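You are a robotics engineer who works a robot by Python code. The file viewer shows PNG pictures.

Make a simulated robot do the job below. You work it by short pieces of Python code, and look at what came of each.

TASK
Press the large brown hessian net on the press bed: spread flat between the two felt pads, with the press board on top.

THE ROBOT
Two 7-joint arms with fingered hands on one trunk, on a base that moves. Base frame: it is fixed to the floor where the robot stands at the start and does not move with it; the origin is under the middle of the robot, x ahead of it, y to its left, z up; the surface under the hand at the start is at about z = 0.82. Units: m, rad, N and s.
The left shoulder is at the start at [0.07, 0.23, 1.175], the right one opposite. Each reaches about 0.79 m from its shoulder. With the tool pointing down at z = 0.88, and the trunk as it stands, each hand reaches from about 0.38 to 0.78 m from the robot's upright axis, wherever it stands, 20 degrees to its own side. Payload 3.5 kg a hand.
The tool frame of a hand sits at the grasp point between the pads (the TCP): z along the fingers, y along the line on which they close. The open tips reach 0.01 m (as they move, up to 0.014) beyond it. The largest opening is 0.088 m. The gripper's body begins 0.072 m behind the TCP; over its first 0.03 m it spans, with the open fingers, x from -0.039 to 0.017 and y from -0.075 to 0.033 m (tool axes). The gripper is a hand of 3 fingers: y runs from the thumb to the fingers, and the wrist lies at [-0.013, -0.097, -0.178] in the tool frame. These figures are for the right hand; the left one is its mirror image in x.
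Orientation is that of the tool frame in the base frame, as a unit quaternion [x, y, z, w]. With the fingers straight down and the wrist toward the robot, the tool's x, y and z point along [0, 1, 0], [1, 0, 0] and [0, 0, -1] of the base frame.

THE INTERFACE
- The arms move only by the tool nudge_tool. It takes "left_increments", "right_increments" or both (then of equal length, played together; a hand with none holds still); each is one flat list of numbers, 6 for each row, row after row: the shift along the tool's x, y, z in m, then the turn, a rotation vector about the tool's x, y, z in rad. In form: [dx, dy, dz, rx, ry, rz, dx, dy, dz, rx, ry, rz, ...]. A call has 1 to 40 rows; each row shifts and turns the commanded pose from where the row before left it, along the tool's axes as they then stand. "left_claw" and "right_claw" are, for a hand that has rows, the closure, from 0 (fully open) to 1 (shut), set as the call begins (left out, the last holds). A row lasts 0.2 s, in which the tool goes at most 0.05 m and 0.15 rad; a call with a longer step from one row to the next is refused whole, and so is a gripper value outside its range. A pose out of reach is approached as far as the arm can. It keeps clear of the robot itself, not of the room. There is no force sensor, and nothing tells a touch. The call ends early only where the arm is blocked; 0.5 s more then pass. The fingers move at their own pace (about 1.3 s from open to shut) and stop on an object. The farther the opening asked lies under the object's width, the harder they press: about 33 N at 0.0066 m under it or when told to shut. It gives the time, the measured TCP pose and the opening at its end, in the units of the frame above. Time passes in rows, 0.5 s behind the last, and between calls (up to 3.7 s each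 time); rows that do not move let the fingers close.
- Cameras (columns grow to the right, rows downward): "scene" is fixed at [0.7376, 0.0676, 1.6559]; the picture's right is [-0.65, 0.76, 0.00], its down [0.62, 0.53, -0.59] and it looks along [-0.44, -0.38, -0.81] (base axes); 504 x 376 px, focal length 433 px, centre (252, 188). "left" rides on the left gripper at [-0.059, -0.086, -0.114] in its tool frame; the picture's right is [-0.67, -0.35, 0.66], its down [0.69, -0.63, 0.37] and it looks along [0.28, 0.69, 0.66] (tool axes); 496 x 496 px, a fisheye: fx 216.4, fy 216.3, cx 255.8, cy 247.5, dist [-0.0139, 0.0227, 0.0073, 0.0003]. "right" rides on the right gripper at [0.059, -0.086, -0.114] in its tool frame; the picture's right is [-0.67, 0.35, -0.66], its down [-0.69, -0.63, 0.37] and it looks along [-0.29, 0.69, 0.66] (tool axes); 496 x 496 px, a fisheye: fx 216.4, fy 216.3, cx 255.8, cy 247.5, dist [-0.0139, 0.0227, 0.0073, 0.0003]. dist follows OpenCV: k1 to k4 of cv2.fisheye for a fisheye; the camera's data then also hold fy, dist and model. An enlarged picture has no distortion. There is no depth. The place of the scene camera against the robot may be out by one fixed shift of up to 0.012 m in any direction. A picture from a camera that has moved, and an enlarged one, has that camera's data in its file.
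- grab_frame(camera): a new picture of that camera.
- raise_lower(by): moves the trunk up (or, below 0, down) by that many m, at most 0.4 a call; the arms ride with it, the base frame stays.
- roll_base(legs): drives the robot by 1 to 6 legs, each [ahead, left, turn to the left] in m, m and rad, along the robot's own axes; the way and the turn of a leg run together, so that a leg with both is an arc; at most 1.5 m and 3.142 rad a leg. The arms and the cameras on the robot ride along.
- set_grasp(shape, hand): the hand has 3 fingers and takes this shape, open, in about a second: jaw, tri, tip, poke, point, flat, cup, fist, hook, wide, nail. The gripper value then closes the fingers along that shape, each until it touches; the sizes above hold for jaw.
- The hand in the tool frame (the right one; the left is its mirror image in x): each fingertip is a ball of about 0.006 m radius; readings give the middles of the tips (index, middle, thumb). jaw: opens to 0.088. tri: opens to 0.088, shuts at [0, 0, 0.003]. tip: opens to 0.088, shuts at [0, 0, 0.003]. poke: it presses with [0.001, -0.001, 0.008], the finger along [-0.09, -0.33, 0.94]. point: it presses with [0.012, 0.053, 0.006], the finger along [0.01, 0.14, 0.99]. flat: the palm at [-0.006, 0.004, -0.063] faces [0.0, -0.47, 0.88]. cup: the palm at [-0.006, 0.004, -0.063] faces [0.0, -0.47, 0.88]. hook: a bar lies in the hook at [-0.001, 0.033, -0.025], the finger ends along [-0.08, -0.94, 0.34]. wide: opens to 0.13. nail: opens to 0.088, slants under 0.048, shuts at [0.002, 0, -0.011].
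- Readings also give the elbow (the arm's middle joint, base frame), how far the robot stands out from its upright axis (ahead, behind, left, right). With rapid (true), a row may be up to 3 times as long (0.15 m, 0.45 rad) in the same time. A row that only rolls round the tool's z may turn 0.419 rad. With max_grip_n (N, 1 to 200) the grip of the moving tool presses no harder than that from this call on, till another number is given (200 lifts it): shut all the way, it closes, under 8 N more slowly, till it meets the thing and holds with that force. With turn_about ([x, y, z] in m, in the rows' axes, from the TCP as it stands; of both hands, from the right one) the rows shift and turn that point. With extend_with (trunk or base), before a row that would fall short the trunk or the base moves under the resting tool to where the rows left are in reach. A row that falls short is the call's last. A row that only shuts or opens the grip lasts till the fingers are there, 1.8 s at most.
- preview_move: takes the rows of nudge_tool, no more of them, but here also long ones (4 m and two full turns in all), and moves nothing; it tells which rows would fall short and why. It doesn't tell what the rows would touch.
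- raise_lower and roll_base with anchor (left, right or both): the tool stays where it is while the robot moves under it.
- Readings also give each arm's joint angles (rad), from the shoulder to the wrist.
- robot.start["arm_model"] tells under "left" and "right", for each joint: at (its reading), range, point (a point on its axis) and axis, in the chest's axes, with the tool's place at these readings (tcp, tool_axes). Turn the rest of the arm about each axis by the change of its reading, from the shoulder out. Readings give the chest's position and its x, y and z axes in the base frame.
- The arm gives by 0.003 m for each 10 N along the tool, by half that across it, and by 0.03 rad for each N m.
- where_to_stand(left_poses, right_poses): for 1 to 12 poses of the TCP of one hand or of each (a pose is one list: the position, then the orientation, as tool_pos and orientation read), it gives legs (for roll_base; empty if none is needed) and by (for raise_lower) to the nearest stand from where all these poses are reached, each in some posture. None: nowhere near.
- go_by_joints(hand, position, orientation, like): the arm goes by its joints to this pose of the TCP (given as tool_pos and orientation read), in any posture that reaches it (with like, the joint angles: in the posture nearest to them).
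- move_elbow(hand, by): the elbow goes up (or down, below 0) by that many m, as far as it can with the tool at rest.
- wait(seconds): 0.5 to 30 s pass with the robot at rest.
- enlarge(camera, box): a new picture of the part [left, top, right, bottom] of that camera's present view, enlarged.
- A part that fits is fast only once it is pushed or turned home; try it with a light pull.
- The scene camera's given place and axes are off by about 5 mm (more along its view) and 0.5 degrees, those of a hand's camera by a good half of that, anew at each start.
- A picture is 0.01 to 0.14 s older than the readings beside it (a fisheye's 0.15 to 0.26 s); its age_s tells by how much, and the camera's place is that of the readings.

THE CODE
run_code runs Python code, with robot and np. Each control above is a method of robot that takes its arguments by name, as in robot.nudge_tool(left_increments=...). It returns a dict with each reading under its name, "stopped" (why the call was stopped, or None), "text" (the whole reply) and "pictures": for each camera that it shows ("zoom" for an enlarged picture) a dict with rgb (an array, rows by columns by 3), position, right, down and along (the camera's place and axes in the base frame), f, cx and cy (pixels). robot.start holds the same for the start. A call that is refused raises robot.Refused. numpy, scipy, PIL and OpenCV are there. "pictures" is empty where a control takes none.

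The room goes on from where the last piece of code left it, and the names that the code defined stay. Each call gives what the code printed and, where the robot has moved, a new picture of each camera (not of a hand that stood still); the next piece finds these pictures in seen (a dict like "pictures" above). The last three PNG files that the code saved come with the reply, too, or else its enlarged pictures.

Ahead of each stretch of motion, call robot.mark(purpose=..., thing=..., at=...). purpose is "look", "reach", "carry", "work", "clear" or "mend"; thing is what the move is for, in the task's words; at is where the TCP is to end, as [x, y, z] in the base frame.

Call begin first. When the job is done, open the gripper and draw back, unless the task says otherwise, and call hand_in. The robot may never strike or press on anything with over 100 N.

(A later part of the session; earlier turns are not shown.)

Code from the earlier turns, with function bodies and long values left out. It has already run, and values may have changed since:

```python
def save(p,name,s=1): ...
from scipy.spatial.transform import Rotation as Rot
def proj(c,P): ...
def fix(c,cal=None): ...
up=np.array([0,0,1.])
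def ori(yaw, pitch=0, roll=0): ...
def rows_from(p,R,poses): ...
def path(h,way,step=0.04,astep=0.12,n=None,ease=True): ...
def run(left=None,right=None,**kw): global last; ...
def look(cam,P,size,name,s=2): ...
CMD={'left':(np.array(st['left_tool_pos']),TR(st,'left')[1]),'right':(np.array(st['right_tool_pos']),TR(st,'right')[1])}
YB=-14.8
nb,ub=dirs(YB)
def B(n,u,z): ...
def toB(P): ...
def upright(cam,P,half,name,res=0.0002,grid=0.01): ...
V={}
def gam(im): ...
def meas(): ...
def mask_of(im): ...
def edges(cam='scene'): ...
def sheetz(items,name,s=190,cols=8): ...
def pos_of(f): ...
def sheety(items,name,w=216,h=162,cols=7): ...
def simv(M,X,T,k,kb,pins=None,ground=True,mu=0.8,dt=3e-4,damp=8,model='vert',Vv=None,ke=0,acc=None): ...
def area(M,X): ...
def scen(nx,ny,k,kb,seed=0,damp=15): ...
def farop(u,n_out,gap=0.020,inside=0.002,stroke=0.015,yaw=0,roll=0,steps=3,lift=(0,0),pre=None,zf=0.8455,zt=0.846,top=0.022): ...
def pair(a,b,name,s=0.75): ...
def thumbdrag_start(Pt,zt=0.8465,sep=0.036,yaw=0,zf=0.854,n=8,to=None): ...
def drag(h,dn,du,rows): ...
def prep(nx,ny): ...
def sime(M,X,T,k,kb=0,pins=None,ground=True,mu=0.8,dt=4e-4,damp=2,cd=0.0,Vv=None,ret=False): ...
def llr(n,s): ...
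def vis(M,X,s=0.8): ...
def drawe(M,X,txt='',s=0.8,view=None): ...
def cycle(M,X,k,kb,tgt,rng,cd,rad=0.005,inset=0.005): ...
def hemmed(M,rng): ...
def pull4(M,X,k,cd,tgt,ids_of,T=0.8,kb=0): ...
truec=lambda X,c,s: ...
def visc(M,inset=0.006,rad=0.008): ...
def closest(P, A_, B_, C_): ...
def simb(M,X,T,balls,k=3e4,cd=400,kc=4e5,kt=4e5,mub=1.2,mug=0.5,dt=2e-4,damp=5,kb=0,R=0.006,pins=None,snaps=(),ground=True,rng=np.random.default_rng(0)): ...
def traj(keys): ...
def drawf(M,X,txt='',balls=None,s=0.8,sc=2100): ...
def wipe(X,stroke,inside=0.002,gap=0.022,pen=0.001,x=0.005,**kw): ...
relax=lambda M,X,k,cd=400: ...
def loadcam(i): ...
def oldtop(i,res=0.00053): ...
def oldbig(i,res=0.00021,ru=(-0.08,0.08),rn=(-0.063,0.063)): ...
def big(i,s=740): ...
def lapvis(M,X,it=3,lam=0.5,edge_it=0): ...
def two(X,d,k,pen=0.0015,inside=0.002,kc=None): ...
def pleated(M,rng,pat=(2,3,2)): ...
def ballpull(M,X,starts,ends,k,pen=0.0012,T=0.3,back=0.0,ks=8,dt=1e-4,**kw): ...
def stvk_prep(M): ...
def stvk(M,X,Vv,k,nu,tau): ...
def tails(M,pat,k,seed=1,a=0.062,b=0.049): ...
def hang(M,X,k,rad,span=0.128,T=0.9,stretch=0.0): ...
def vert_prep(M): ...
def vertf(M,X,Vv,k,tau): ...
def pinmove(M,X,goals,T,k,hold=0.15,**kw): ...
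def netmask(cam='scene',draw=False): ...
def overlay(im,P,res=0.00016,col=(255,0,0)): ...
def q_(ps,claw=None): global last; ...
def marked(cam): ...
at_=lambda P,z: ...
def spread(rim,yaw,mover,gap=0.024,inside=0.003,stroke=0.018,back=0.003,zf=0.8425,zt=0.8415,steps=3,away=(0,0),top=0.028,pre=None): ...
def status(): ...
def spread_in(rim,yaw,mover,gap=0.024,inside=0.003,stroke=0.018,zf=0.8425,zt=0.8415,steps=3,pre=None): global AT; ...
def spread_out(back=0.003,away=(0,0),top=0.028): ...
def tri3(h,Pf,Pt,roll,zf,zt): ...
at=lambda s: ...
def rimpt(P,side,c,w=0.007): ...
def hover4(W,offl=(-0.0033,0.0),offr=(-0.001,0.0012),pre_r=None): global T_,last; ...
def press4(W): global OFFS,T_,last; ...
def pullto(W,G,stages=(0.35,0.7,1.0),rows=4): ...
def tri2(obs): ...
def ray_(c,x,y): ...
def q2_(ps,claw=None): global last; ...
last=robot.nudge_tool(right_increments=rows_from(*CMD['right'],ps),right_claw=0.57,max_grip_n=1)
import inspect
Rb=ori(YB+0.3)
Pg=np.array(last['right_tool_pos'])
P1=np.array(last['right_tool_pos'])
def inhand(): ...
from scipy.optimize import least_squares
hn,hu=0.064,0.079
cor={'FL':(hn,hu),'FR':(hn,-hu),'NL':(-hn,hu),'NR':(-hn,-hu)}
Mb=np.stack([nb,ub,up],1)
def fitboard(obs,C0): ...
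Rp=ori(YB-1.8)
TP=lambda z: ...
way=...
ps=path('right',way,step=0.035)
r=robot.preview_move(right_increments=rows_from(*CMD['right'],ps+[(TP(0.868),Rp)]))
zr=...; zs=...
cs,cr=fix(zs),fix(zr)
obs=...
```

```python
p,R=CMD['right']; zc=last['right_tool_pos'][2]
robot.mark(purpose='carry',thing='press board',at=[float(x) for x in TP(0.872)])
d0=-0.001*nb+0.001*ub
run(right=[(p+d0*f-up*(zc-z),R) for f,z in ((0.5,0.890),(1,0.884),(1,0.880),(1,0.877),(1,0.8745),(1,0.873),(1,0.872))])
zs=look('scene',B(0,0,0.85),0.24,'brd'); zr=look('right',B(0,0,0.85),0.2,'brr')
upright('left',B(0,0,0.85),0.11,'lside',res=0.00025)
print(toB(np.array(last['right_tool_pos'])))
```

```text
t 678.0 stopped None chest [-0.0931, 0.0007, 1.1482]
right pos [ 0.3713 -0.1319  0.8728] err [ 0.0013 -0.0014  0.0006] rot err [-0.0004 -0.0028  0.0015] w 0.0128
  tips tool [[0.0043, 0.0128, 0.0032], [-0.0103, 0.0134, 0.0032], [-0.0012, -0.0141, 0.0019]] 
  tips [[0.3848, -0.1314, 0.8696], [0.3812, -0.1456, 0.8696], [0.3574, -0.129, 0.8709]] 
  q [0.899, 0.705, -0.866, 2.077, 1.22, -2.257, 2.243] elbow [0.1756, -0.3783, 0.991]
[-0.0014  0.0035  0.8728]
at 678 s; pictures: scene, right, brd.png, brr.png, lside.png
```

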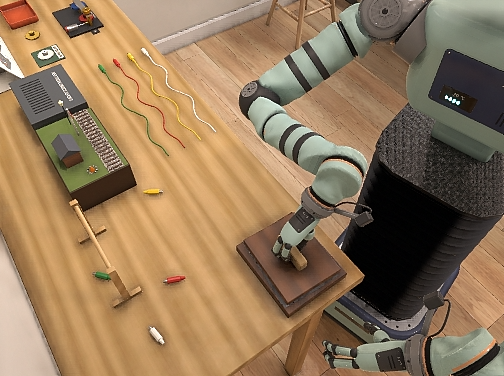

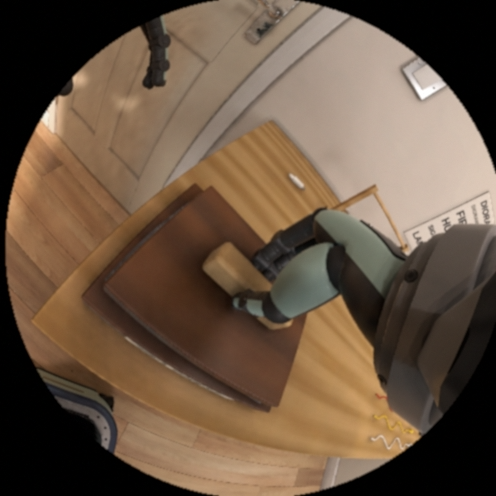

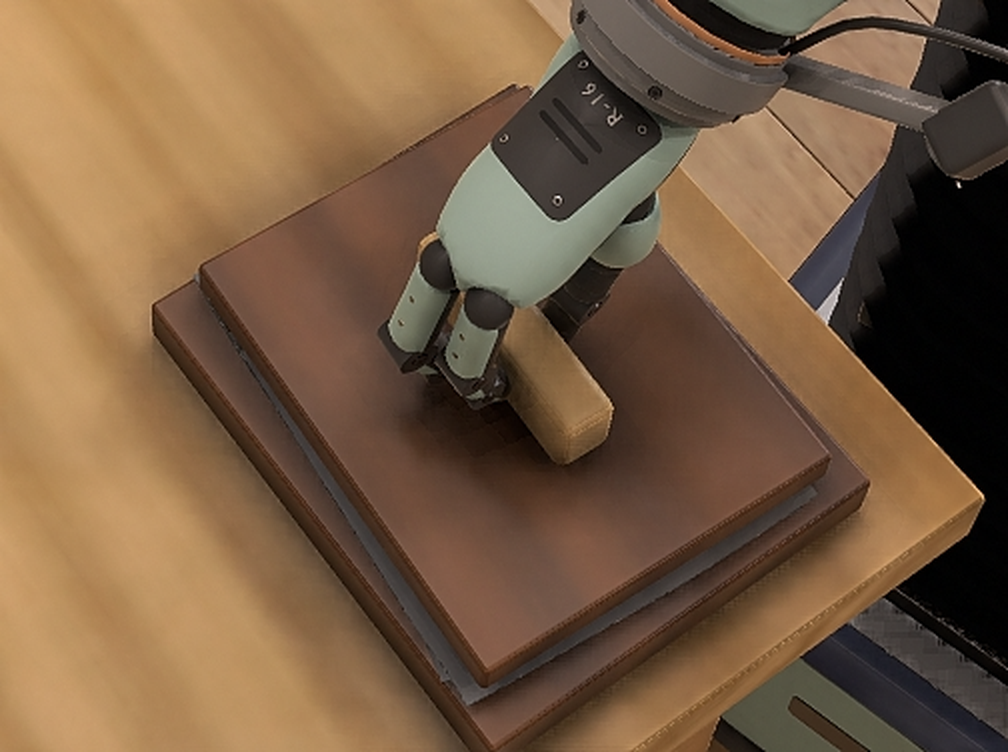

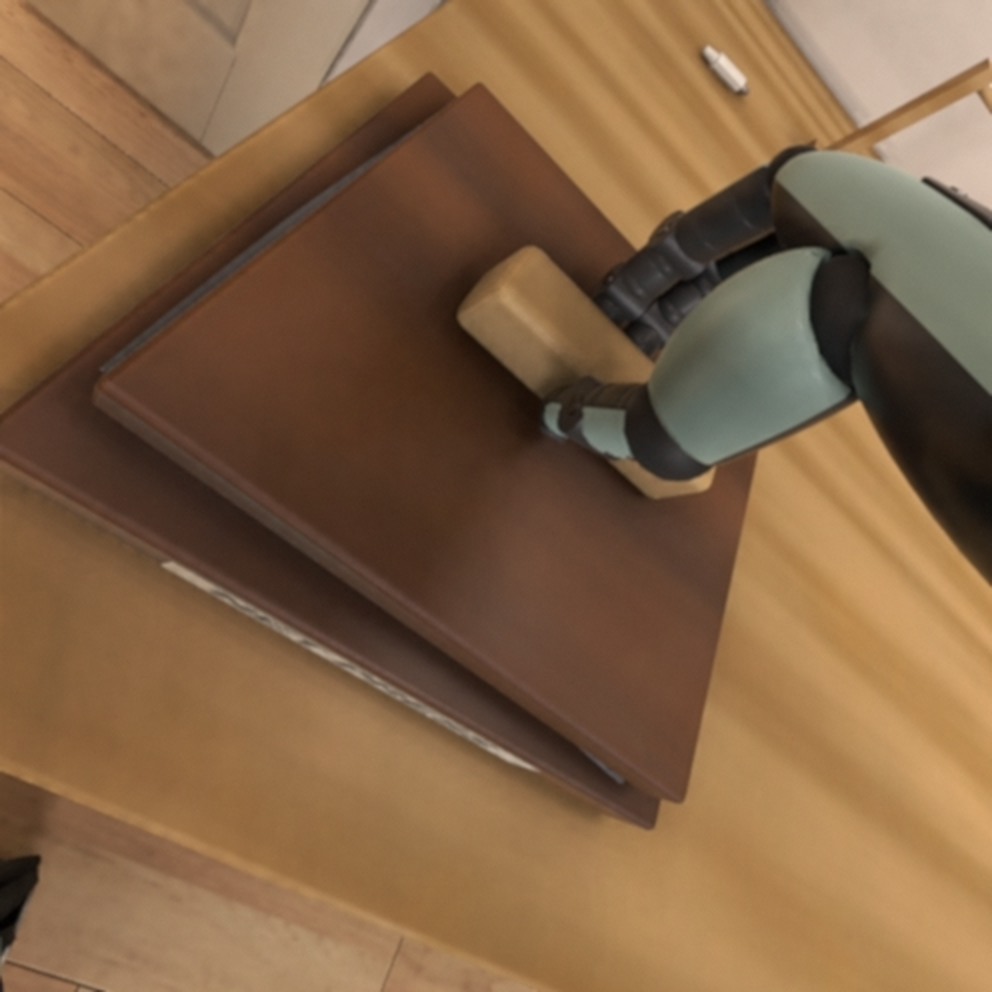

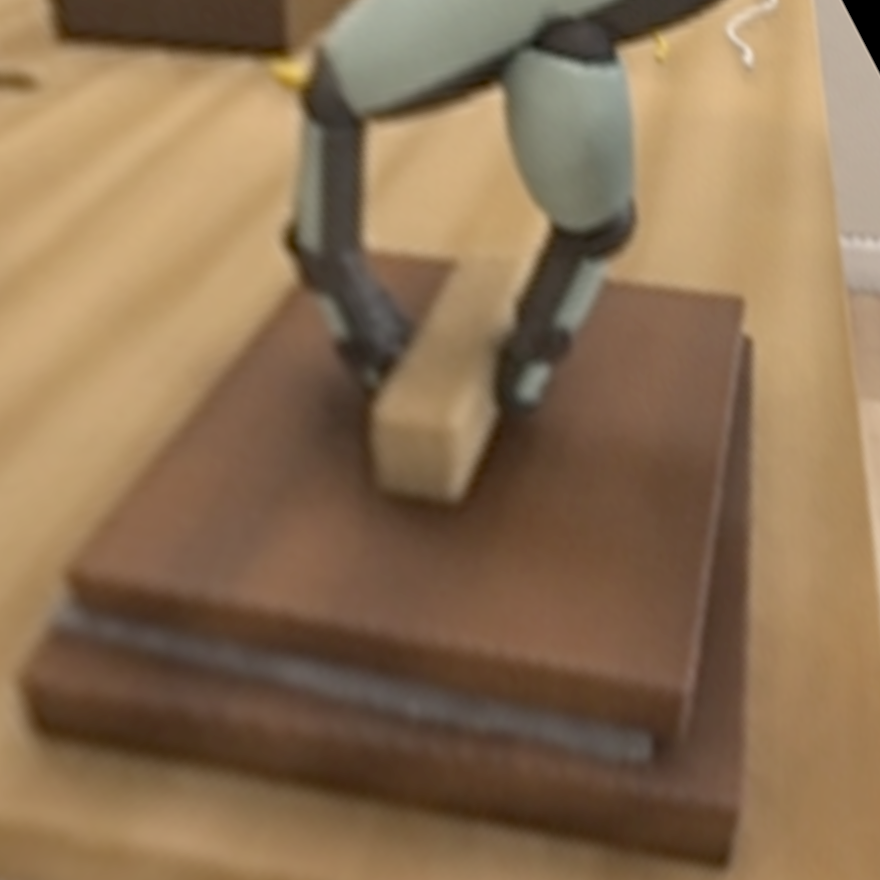

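```python
imA=inhand()
p,R=CMD['right']
run(right=[(p-up*d,R) for d in (0.001,0.002,0.0025)])
save(gam(np.hstack([imA,inhand()])),'b1.png')
zs=look('scene',B(0,0,0.85),0.24,'brd')
upright('left',B(0,0,0.85),0.11,'lside',res=0.00025)
print(toB(np.array(last['right_tool_pos'])))
```

```text
t 678.9 stopped None chest [-0.0935, 0.0008, 1.1483]
right pos [ 0.3707 -0.1309  0.8714] err [ 0.0007 -0.0004  0.0017] rot err [ 0.0008 -0.0044  0.0015] w 0.0129
  tips tool [[0.0043, 0.0128, 0.0032], [-0.0103, 0.0134, 0.0032], [-0.0012, -0.0141, 0.0019]] 
  tips [[0.3842, -0.1304, 0.8683], [0.3806, -0.1446, 0.8682], [0.3568, -0.128, 0.8694]] 
  q [0.897, 0.703, -0.867, 2.073, 1.215, -2.253, 2.239] elbow [0.1752, -0.3808, 0.9913]
[-0.0022  0.0043  0.8714]
at 679 s; pictures: scene, b1.png, brd.png, lside.png
```

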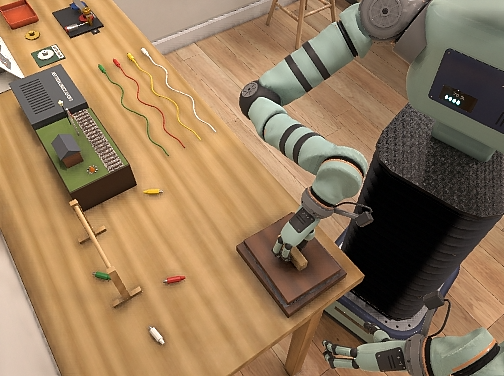

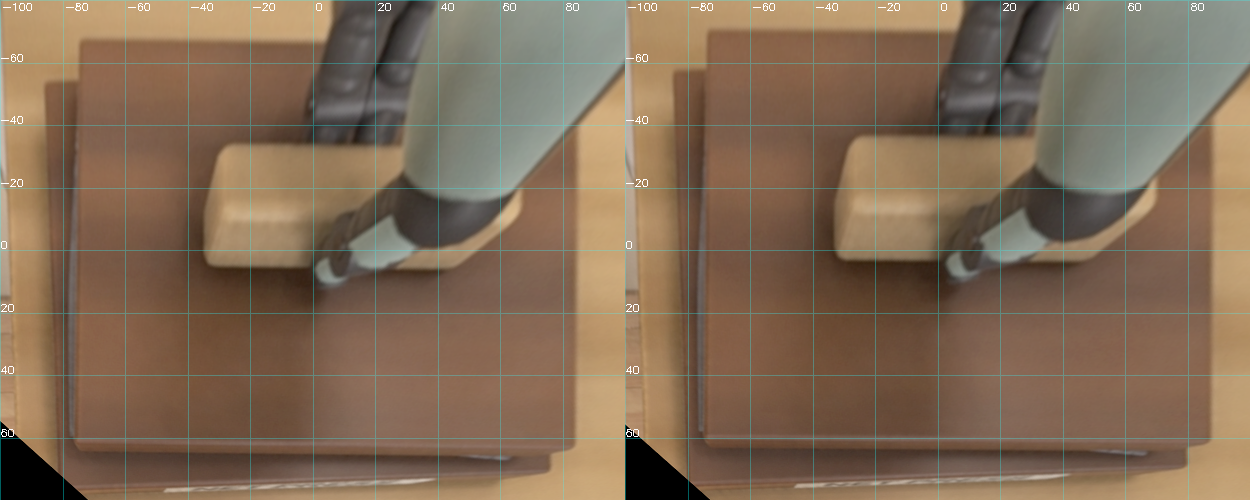

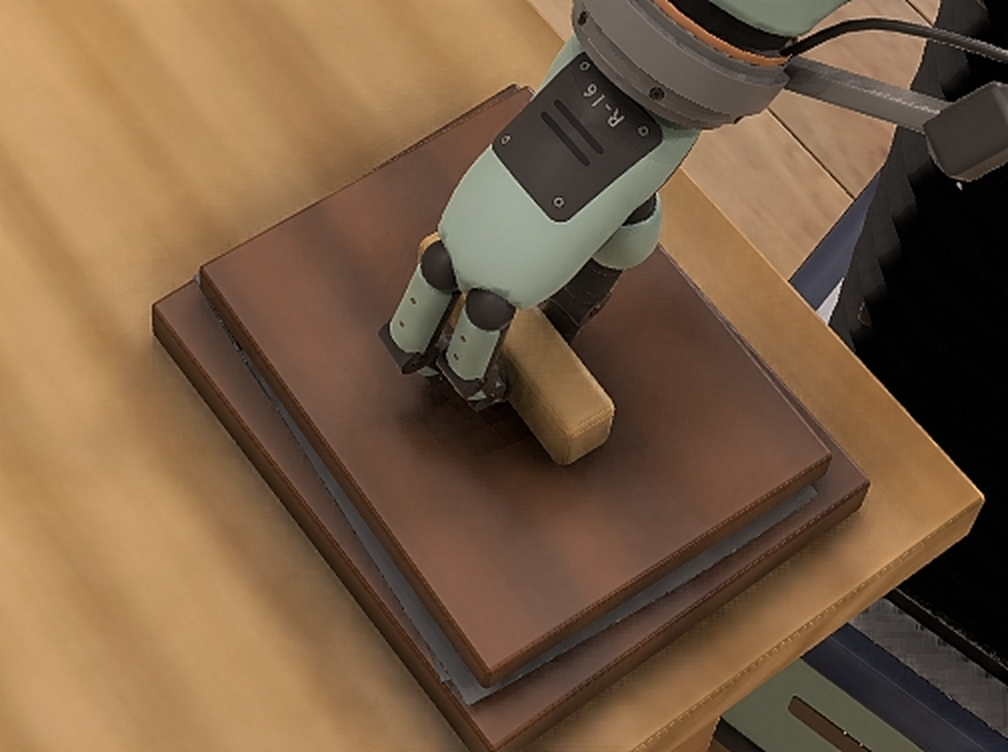

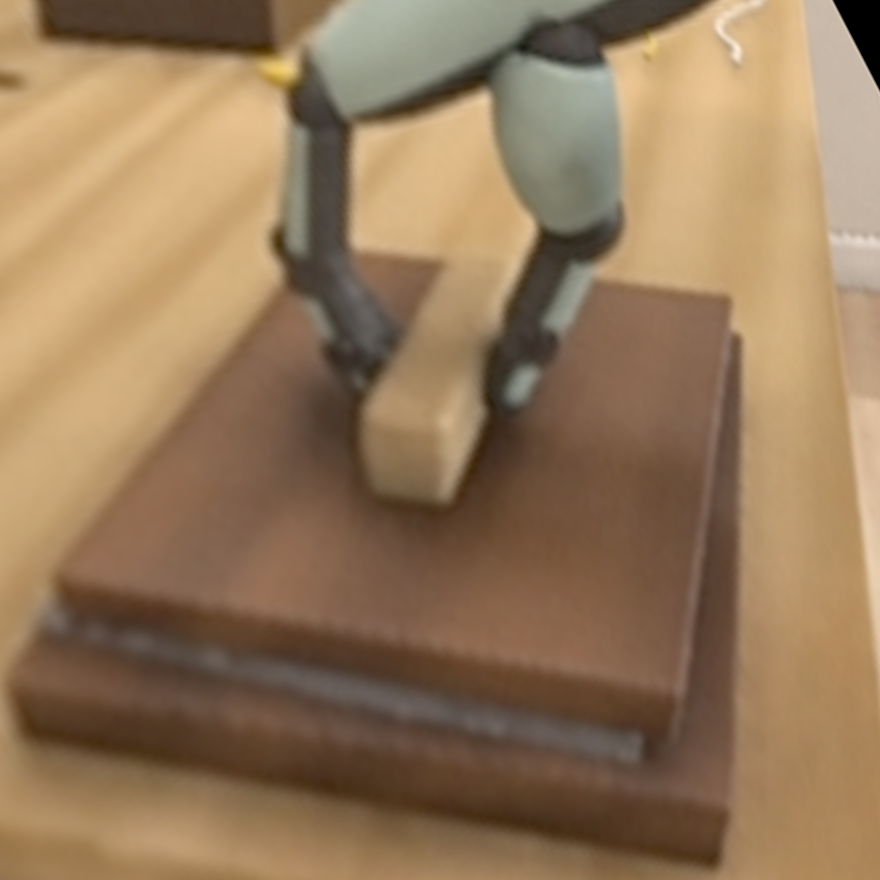

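```python
p,R=CMD['right']
END=B(0.0,-0.17,1.0)
robot.mark(purpose='clear',thing='press board',at=[float(x) for x in END])
run(right=[(p+up*0.001,R),(p+up*0.0015,R),(p+up*0.002,R),(p+up*0.002,R)],right_claw=0.4)
print(last['right_gripper_width'])
if last['right_gripper_width']>0.04:
    ps=path('right',[(p+up*0.03,R),(p+up*0.075-0.01*ub,R),(B(0.0,-0.09,0.985),ori(YB)),(END,ori(YB))],step=0.04)
    r=robot.preview_move(right_increments=rows_from(*CMD['right'],ps)); print(r['text'])
    if 'every row is in reach' in r['text']:
        run(right=ps,right_claw=0.0)
        zs=look('scene',B(0,0,0.85),0.24,'brd')
        upright('left',B(0,0,0.85),0.11,'lside',res=0.00025)
        upright('right',B(0,0,0.85),0.12,'rside',res=0.00027)
```

```text
t 680.2 stopped None chest [-0.0926, 0.0008, 1.1481]
right pos [ 0.3713 -0.1306  0.8708] err [ 0.0013 -0.0001 -0.0009] rot err [-0.0004 -0.0028  0.0015] w 0.0475
  tips tool [[0.0049, 0.0319, 0.0033], [-0.0098, 0.0316, 0.0023], [-0.0003, -0.0327, 0.0018]] 
  tips [[0.4033, -0.135, 0.8676], [0.3988, -0.149, 0.8686], [0.3399, -0.1216, 0.8689]] 
  q [0.895, 0.705, -0.867, 2.075, 1.213, -2.25, 2.239] elbow [0.1752, -0.3808, 0.9913]
0.0475
every row is in reach
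right fingertips at the last pose, as now bent (base frame): [[0.361, -0.304, 0.997], [0.356, -0.318, 0.997], [0.298, -0.292, 0.998]]
t 682.4 stopped None chest [-0.0932, -0.0002, 1.1481]
right pos [ 0.3271 -0.2996  0.999 ] err [-0.0012  0.0004 -0.001 ] rot err [-0.0012  0.0016  0.0001] w 0.0877
  tips tool [[0.0054, 0.0502, 0.0017], [-0.0084, 0.0502, 0.0028], [0.0, -0.0499, 0.0008]] 
  tips [[0.377, -0.3072, 0.9972], [0.3735, -0.3205, 0.9962], [0.2789, -0.2869, 0.9983]] 
  q [0.613, 1.216, -0.182, 2.358, 1.689, -2.192, 1.915] elbow [0.0747, -0.5055, 1.0698]
at 682 s; pictures: scene, right, brd.png, lside.png, rside.png
```

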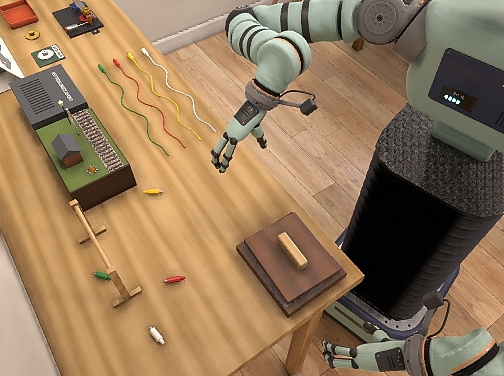

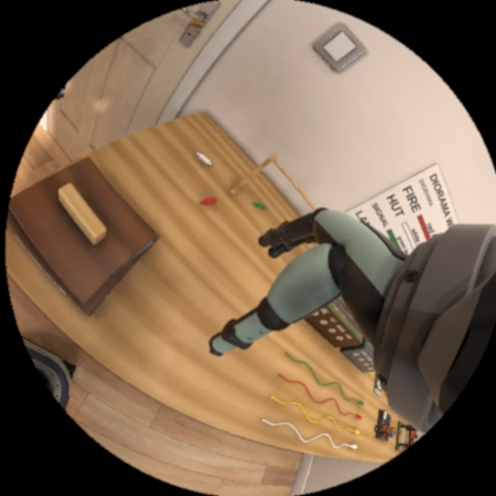

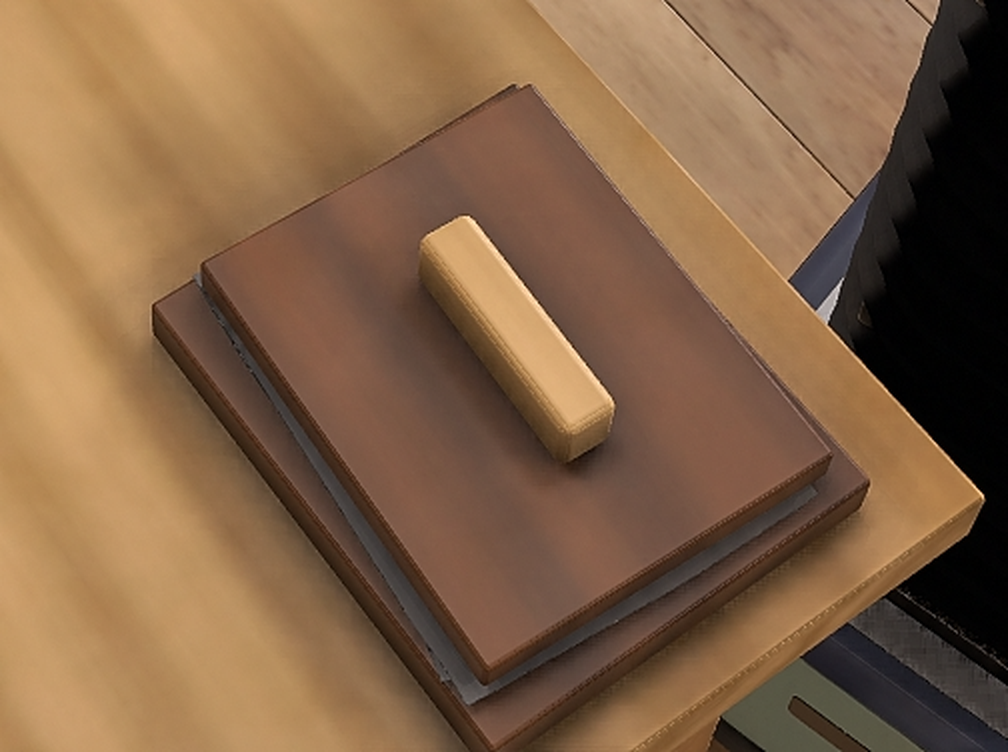

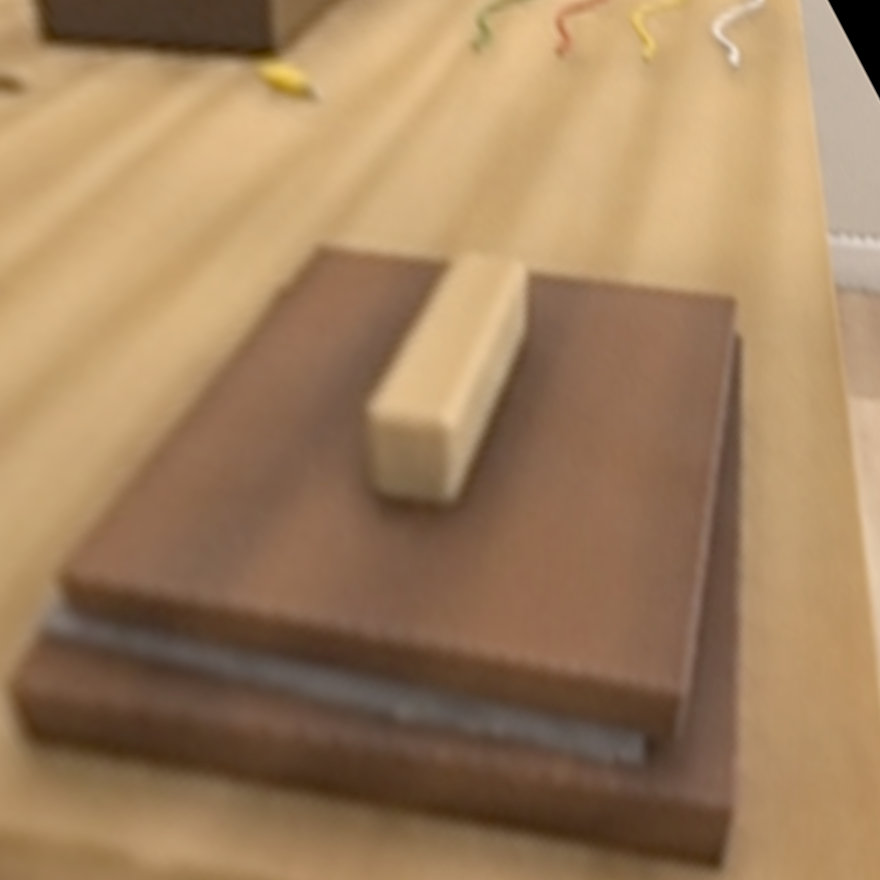

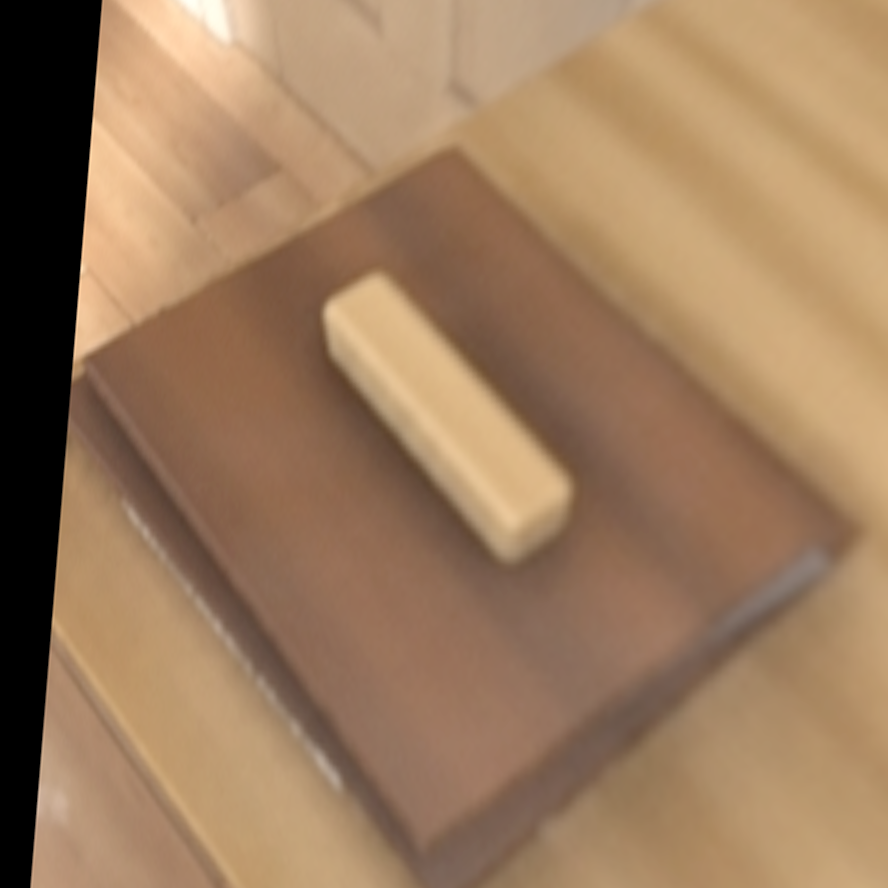

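```python
cs=fix(zs)
obs=[(cs,'FR',0,(201,264)),(cs,'FL',0,(487,669)),(cs,'NL',0,(832,456)),(cs,'NR',0,(531,83)),(cs,'FL',-0.012,(483,687)),
     (V['lside'],'FR',0,(2*322,2*246)),(V['lside'],'NR',0,(2*738,2*297)),(V['lside'],'FL',0,(2*60,2*574)),(V['lside'],'NL',0,(2*686,2*693)),
     (V['rside'],'FL',0,(2*456,2*146)),(V['rside'],'NL',0,(2*86,2*357)),(V['rside'],'NR',0,(2*421,2*852))]
xb=fitboard(obs,B(0,0,0.857))
now=robot.grab_frame(camera='scene')['pictures']['scene']
save(np.hstack([robot.start['pictures']['scene']['rgb'],now['rgb']]),'cmp.png',2)
print(last['left_tool_pos'],last['left_gripper_width'],last['right_tool_pos'],last['right_gripper_width'], toB(np.array(last['left_tool_pos'])))
```

```text
res mm [ 0.2 -0.2 -0.6  0.7  0.3 -0.3  0.3 -0.1 -0.1 -0.2 -0.4  0.2 -0.   0.1
 -0.9 -0.7 -0.7 -0.  -0.4  1.  -1.7  1.2  0.2 -0.2]
d n,u,z mm [-3.  -2.4  0.5] rot about n,u,z deg [ 0.18  0.16 -3.  ]
[0.4489, 0.0426, 0.8978] 0.0707 [0.3271, -0.2996, 0.999] 0.0877 [0.0291 0.192  0.8978]
at 682 s; pictures: none, as the robot has not moved
```

```python
import os
from PIL import Image
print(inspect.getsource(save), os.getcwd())
a=robot.start['pictures']['scene']['rgb']; b=now['rgb']
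Image.fromarray(np.vstack([a,b]).astype(np.uint8)).resize((a.shape[1]*2,a.shape[0]*4),Image.LANCZOS).save('cmp_final.png')
```

```text
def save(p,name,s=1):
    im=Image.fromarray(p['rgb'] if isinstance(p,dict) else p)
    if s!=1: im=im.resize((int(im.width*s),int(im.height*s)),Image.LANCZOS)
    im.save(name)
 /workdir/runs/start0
at 682 s; pictures: cmp_final.png
```

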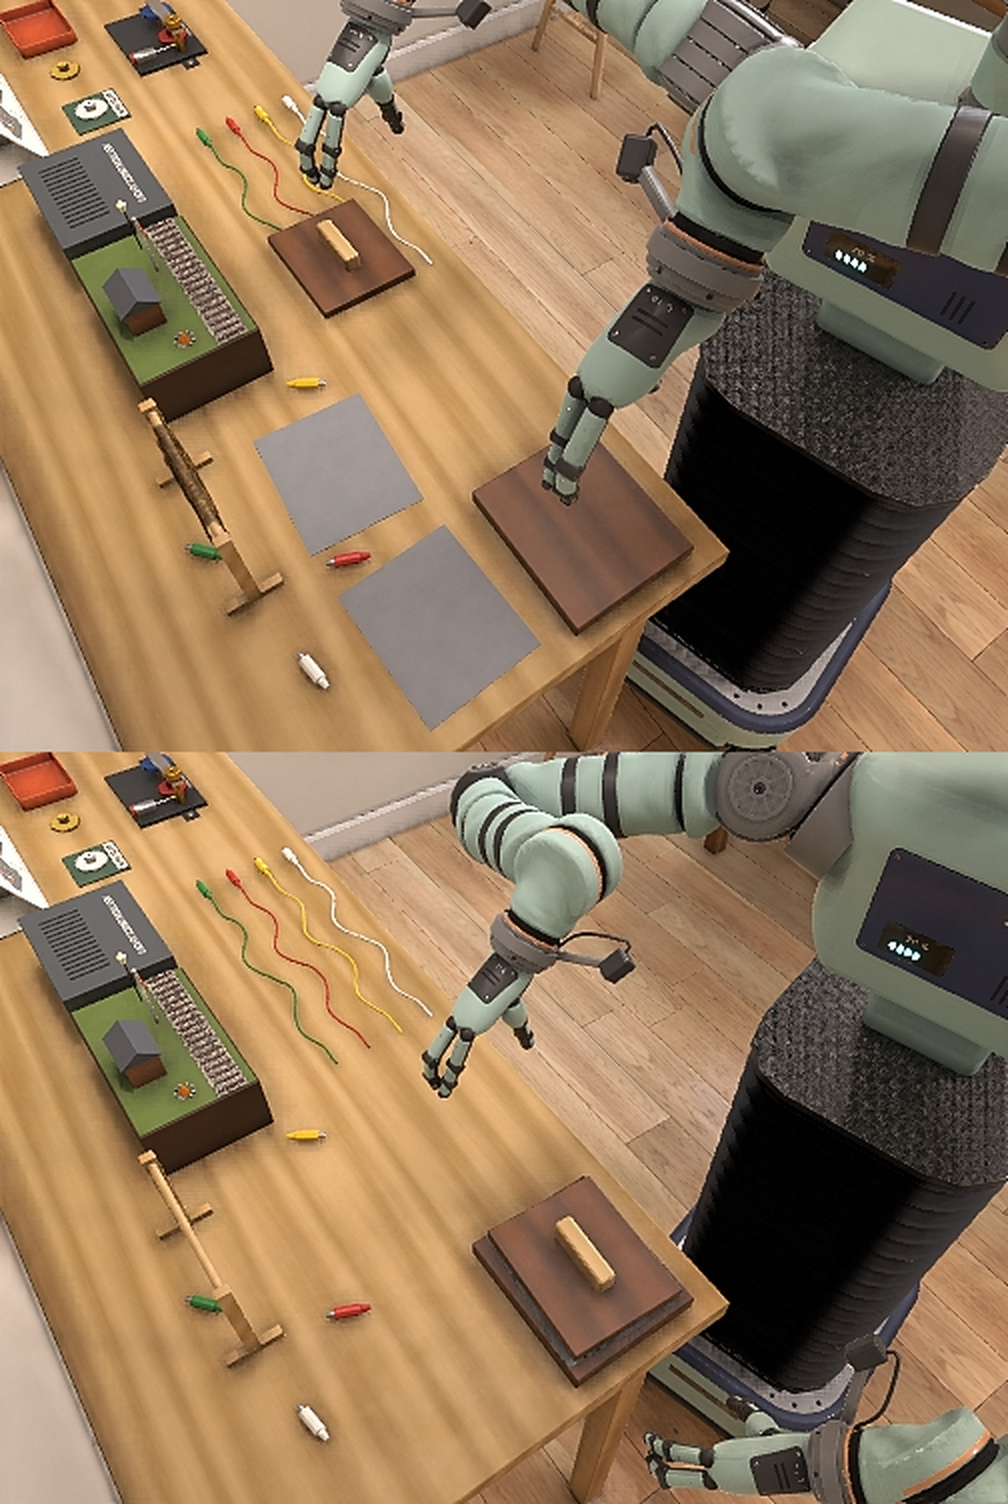

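Request:
hand_in()

```text
Handed in.
```

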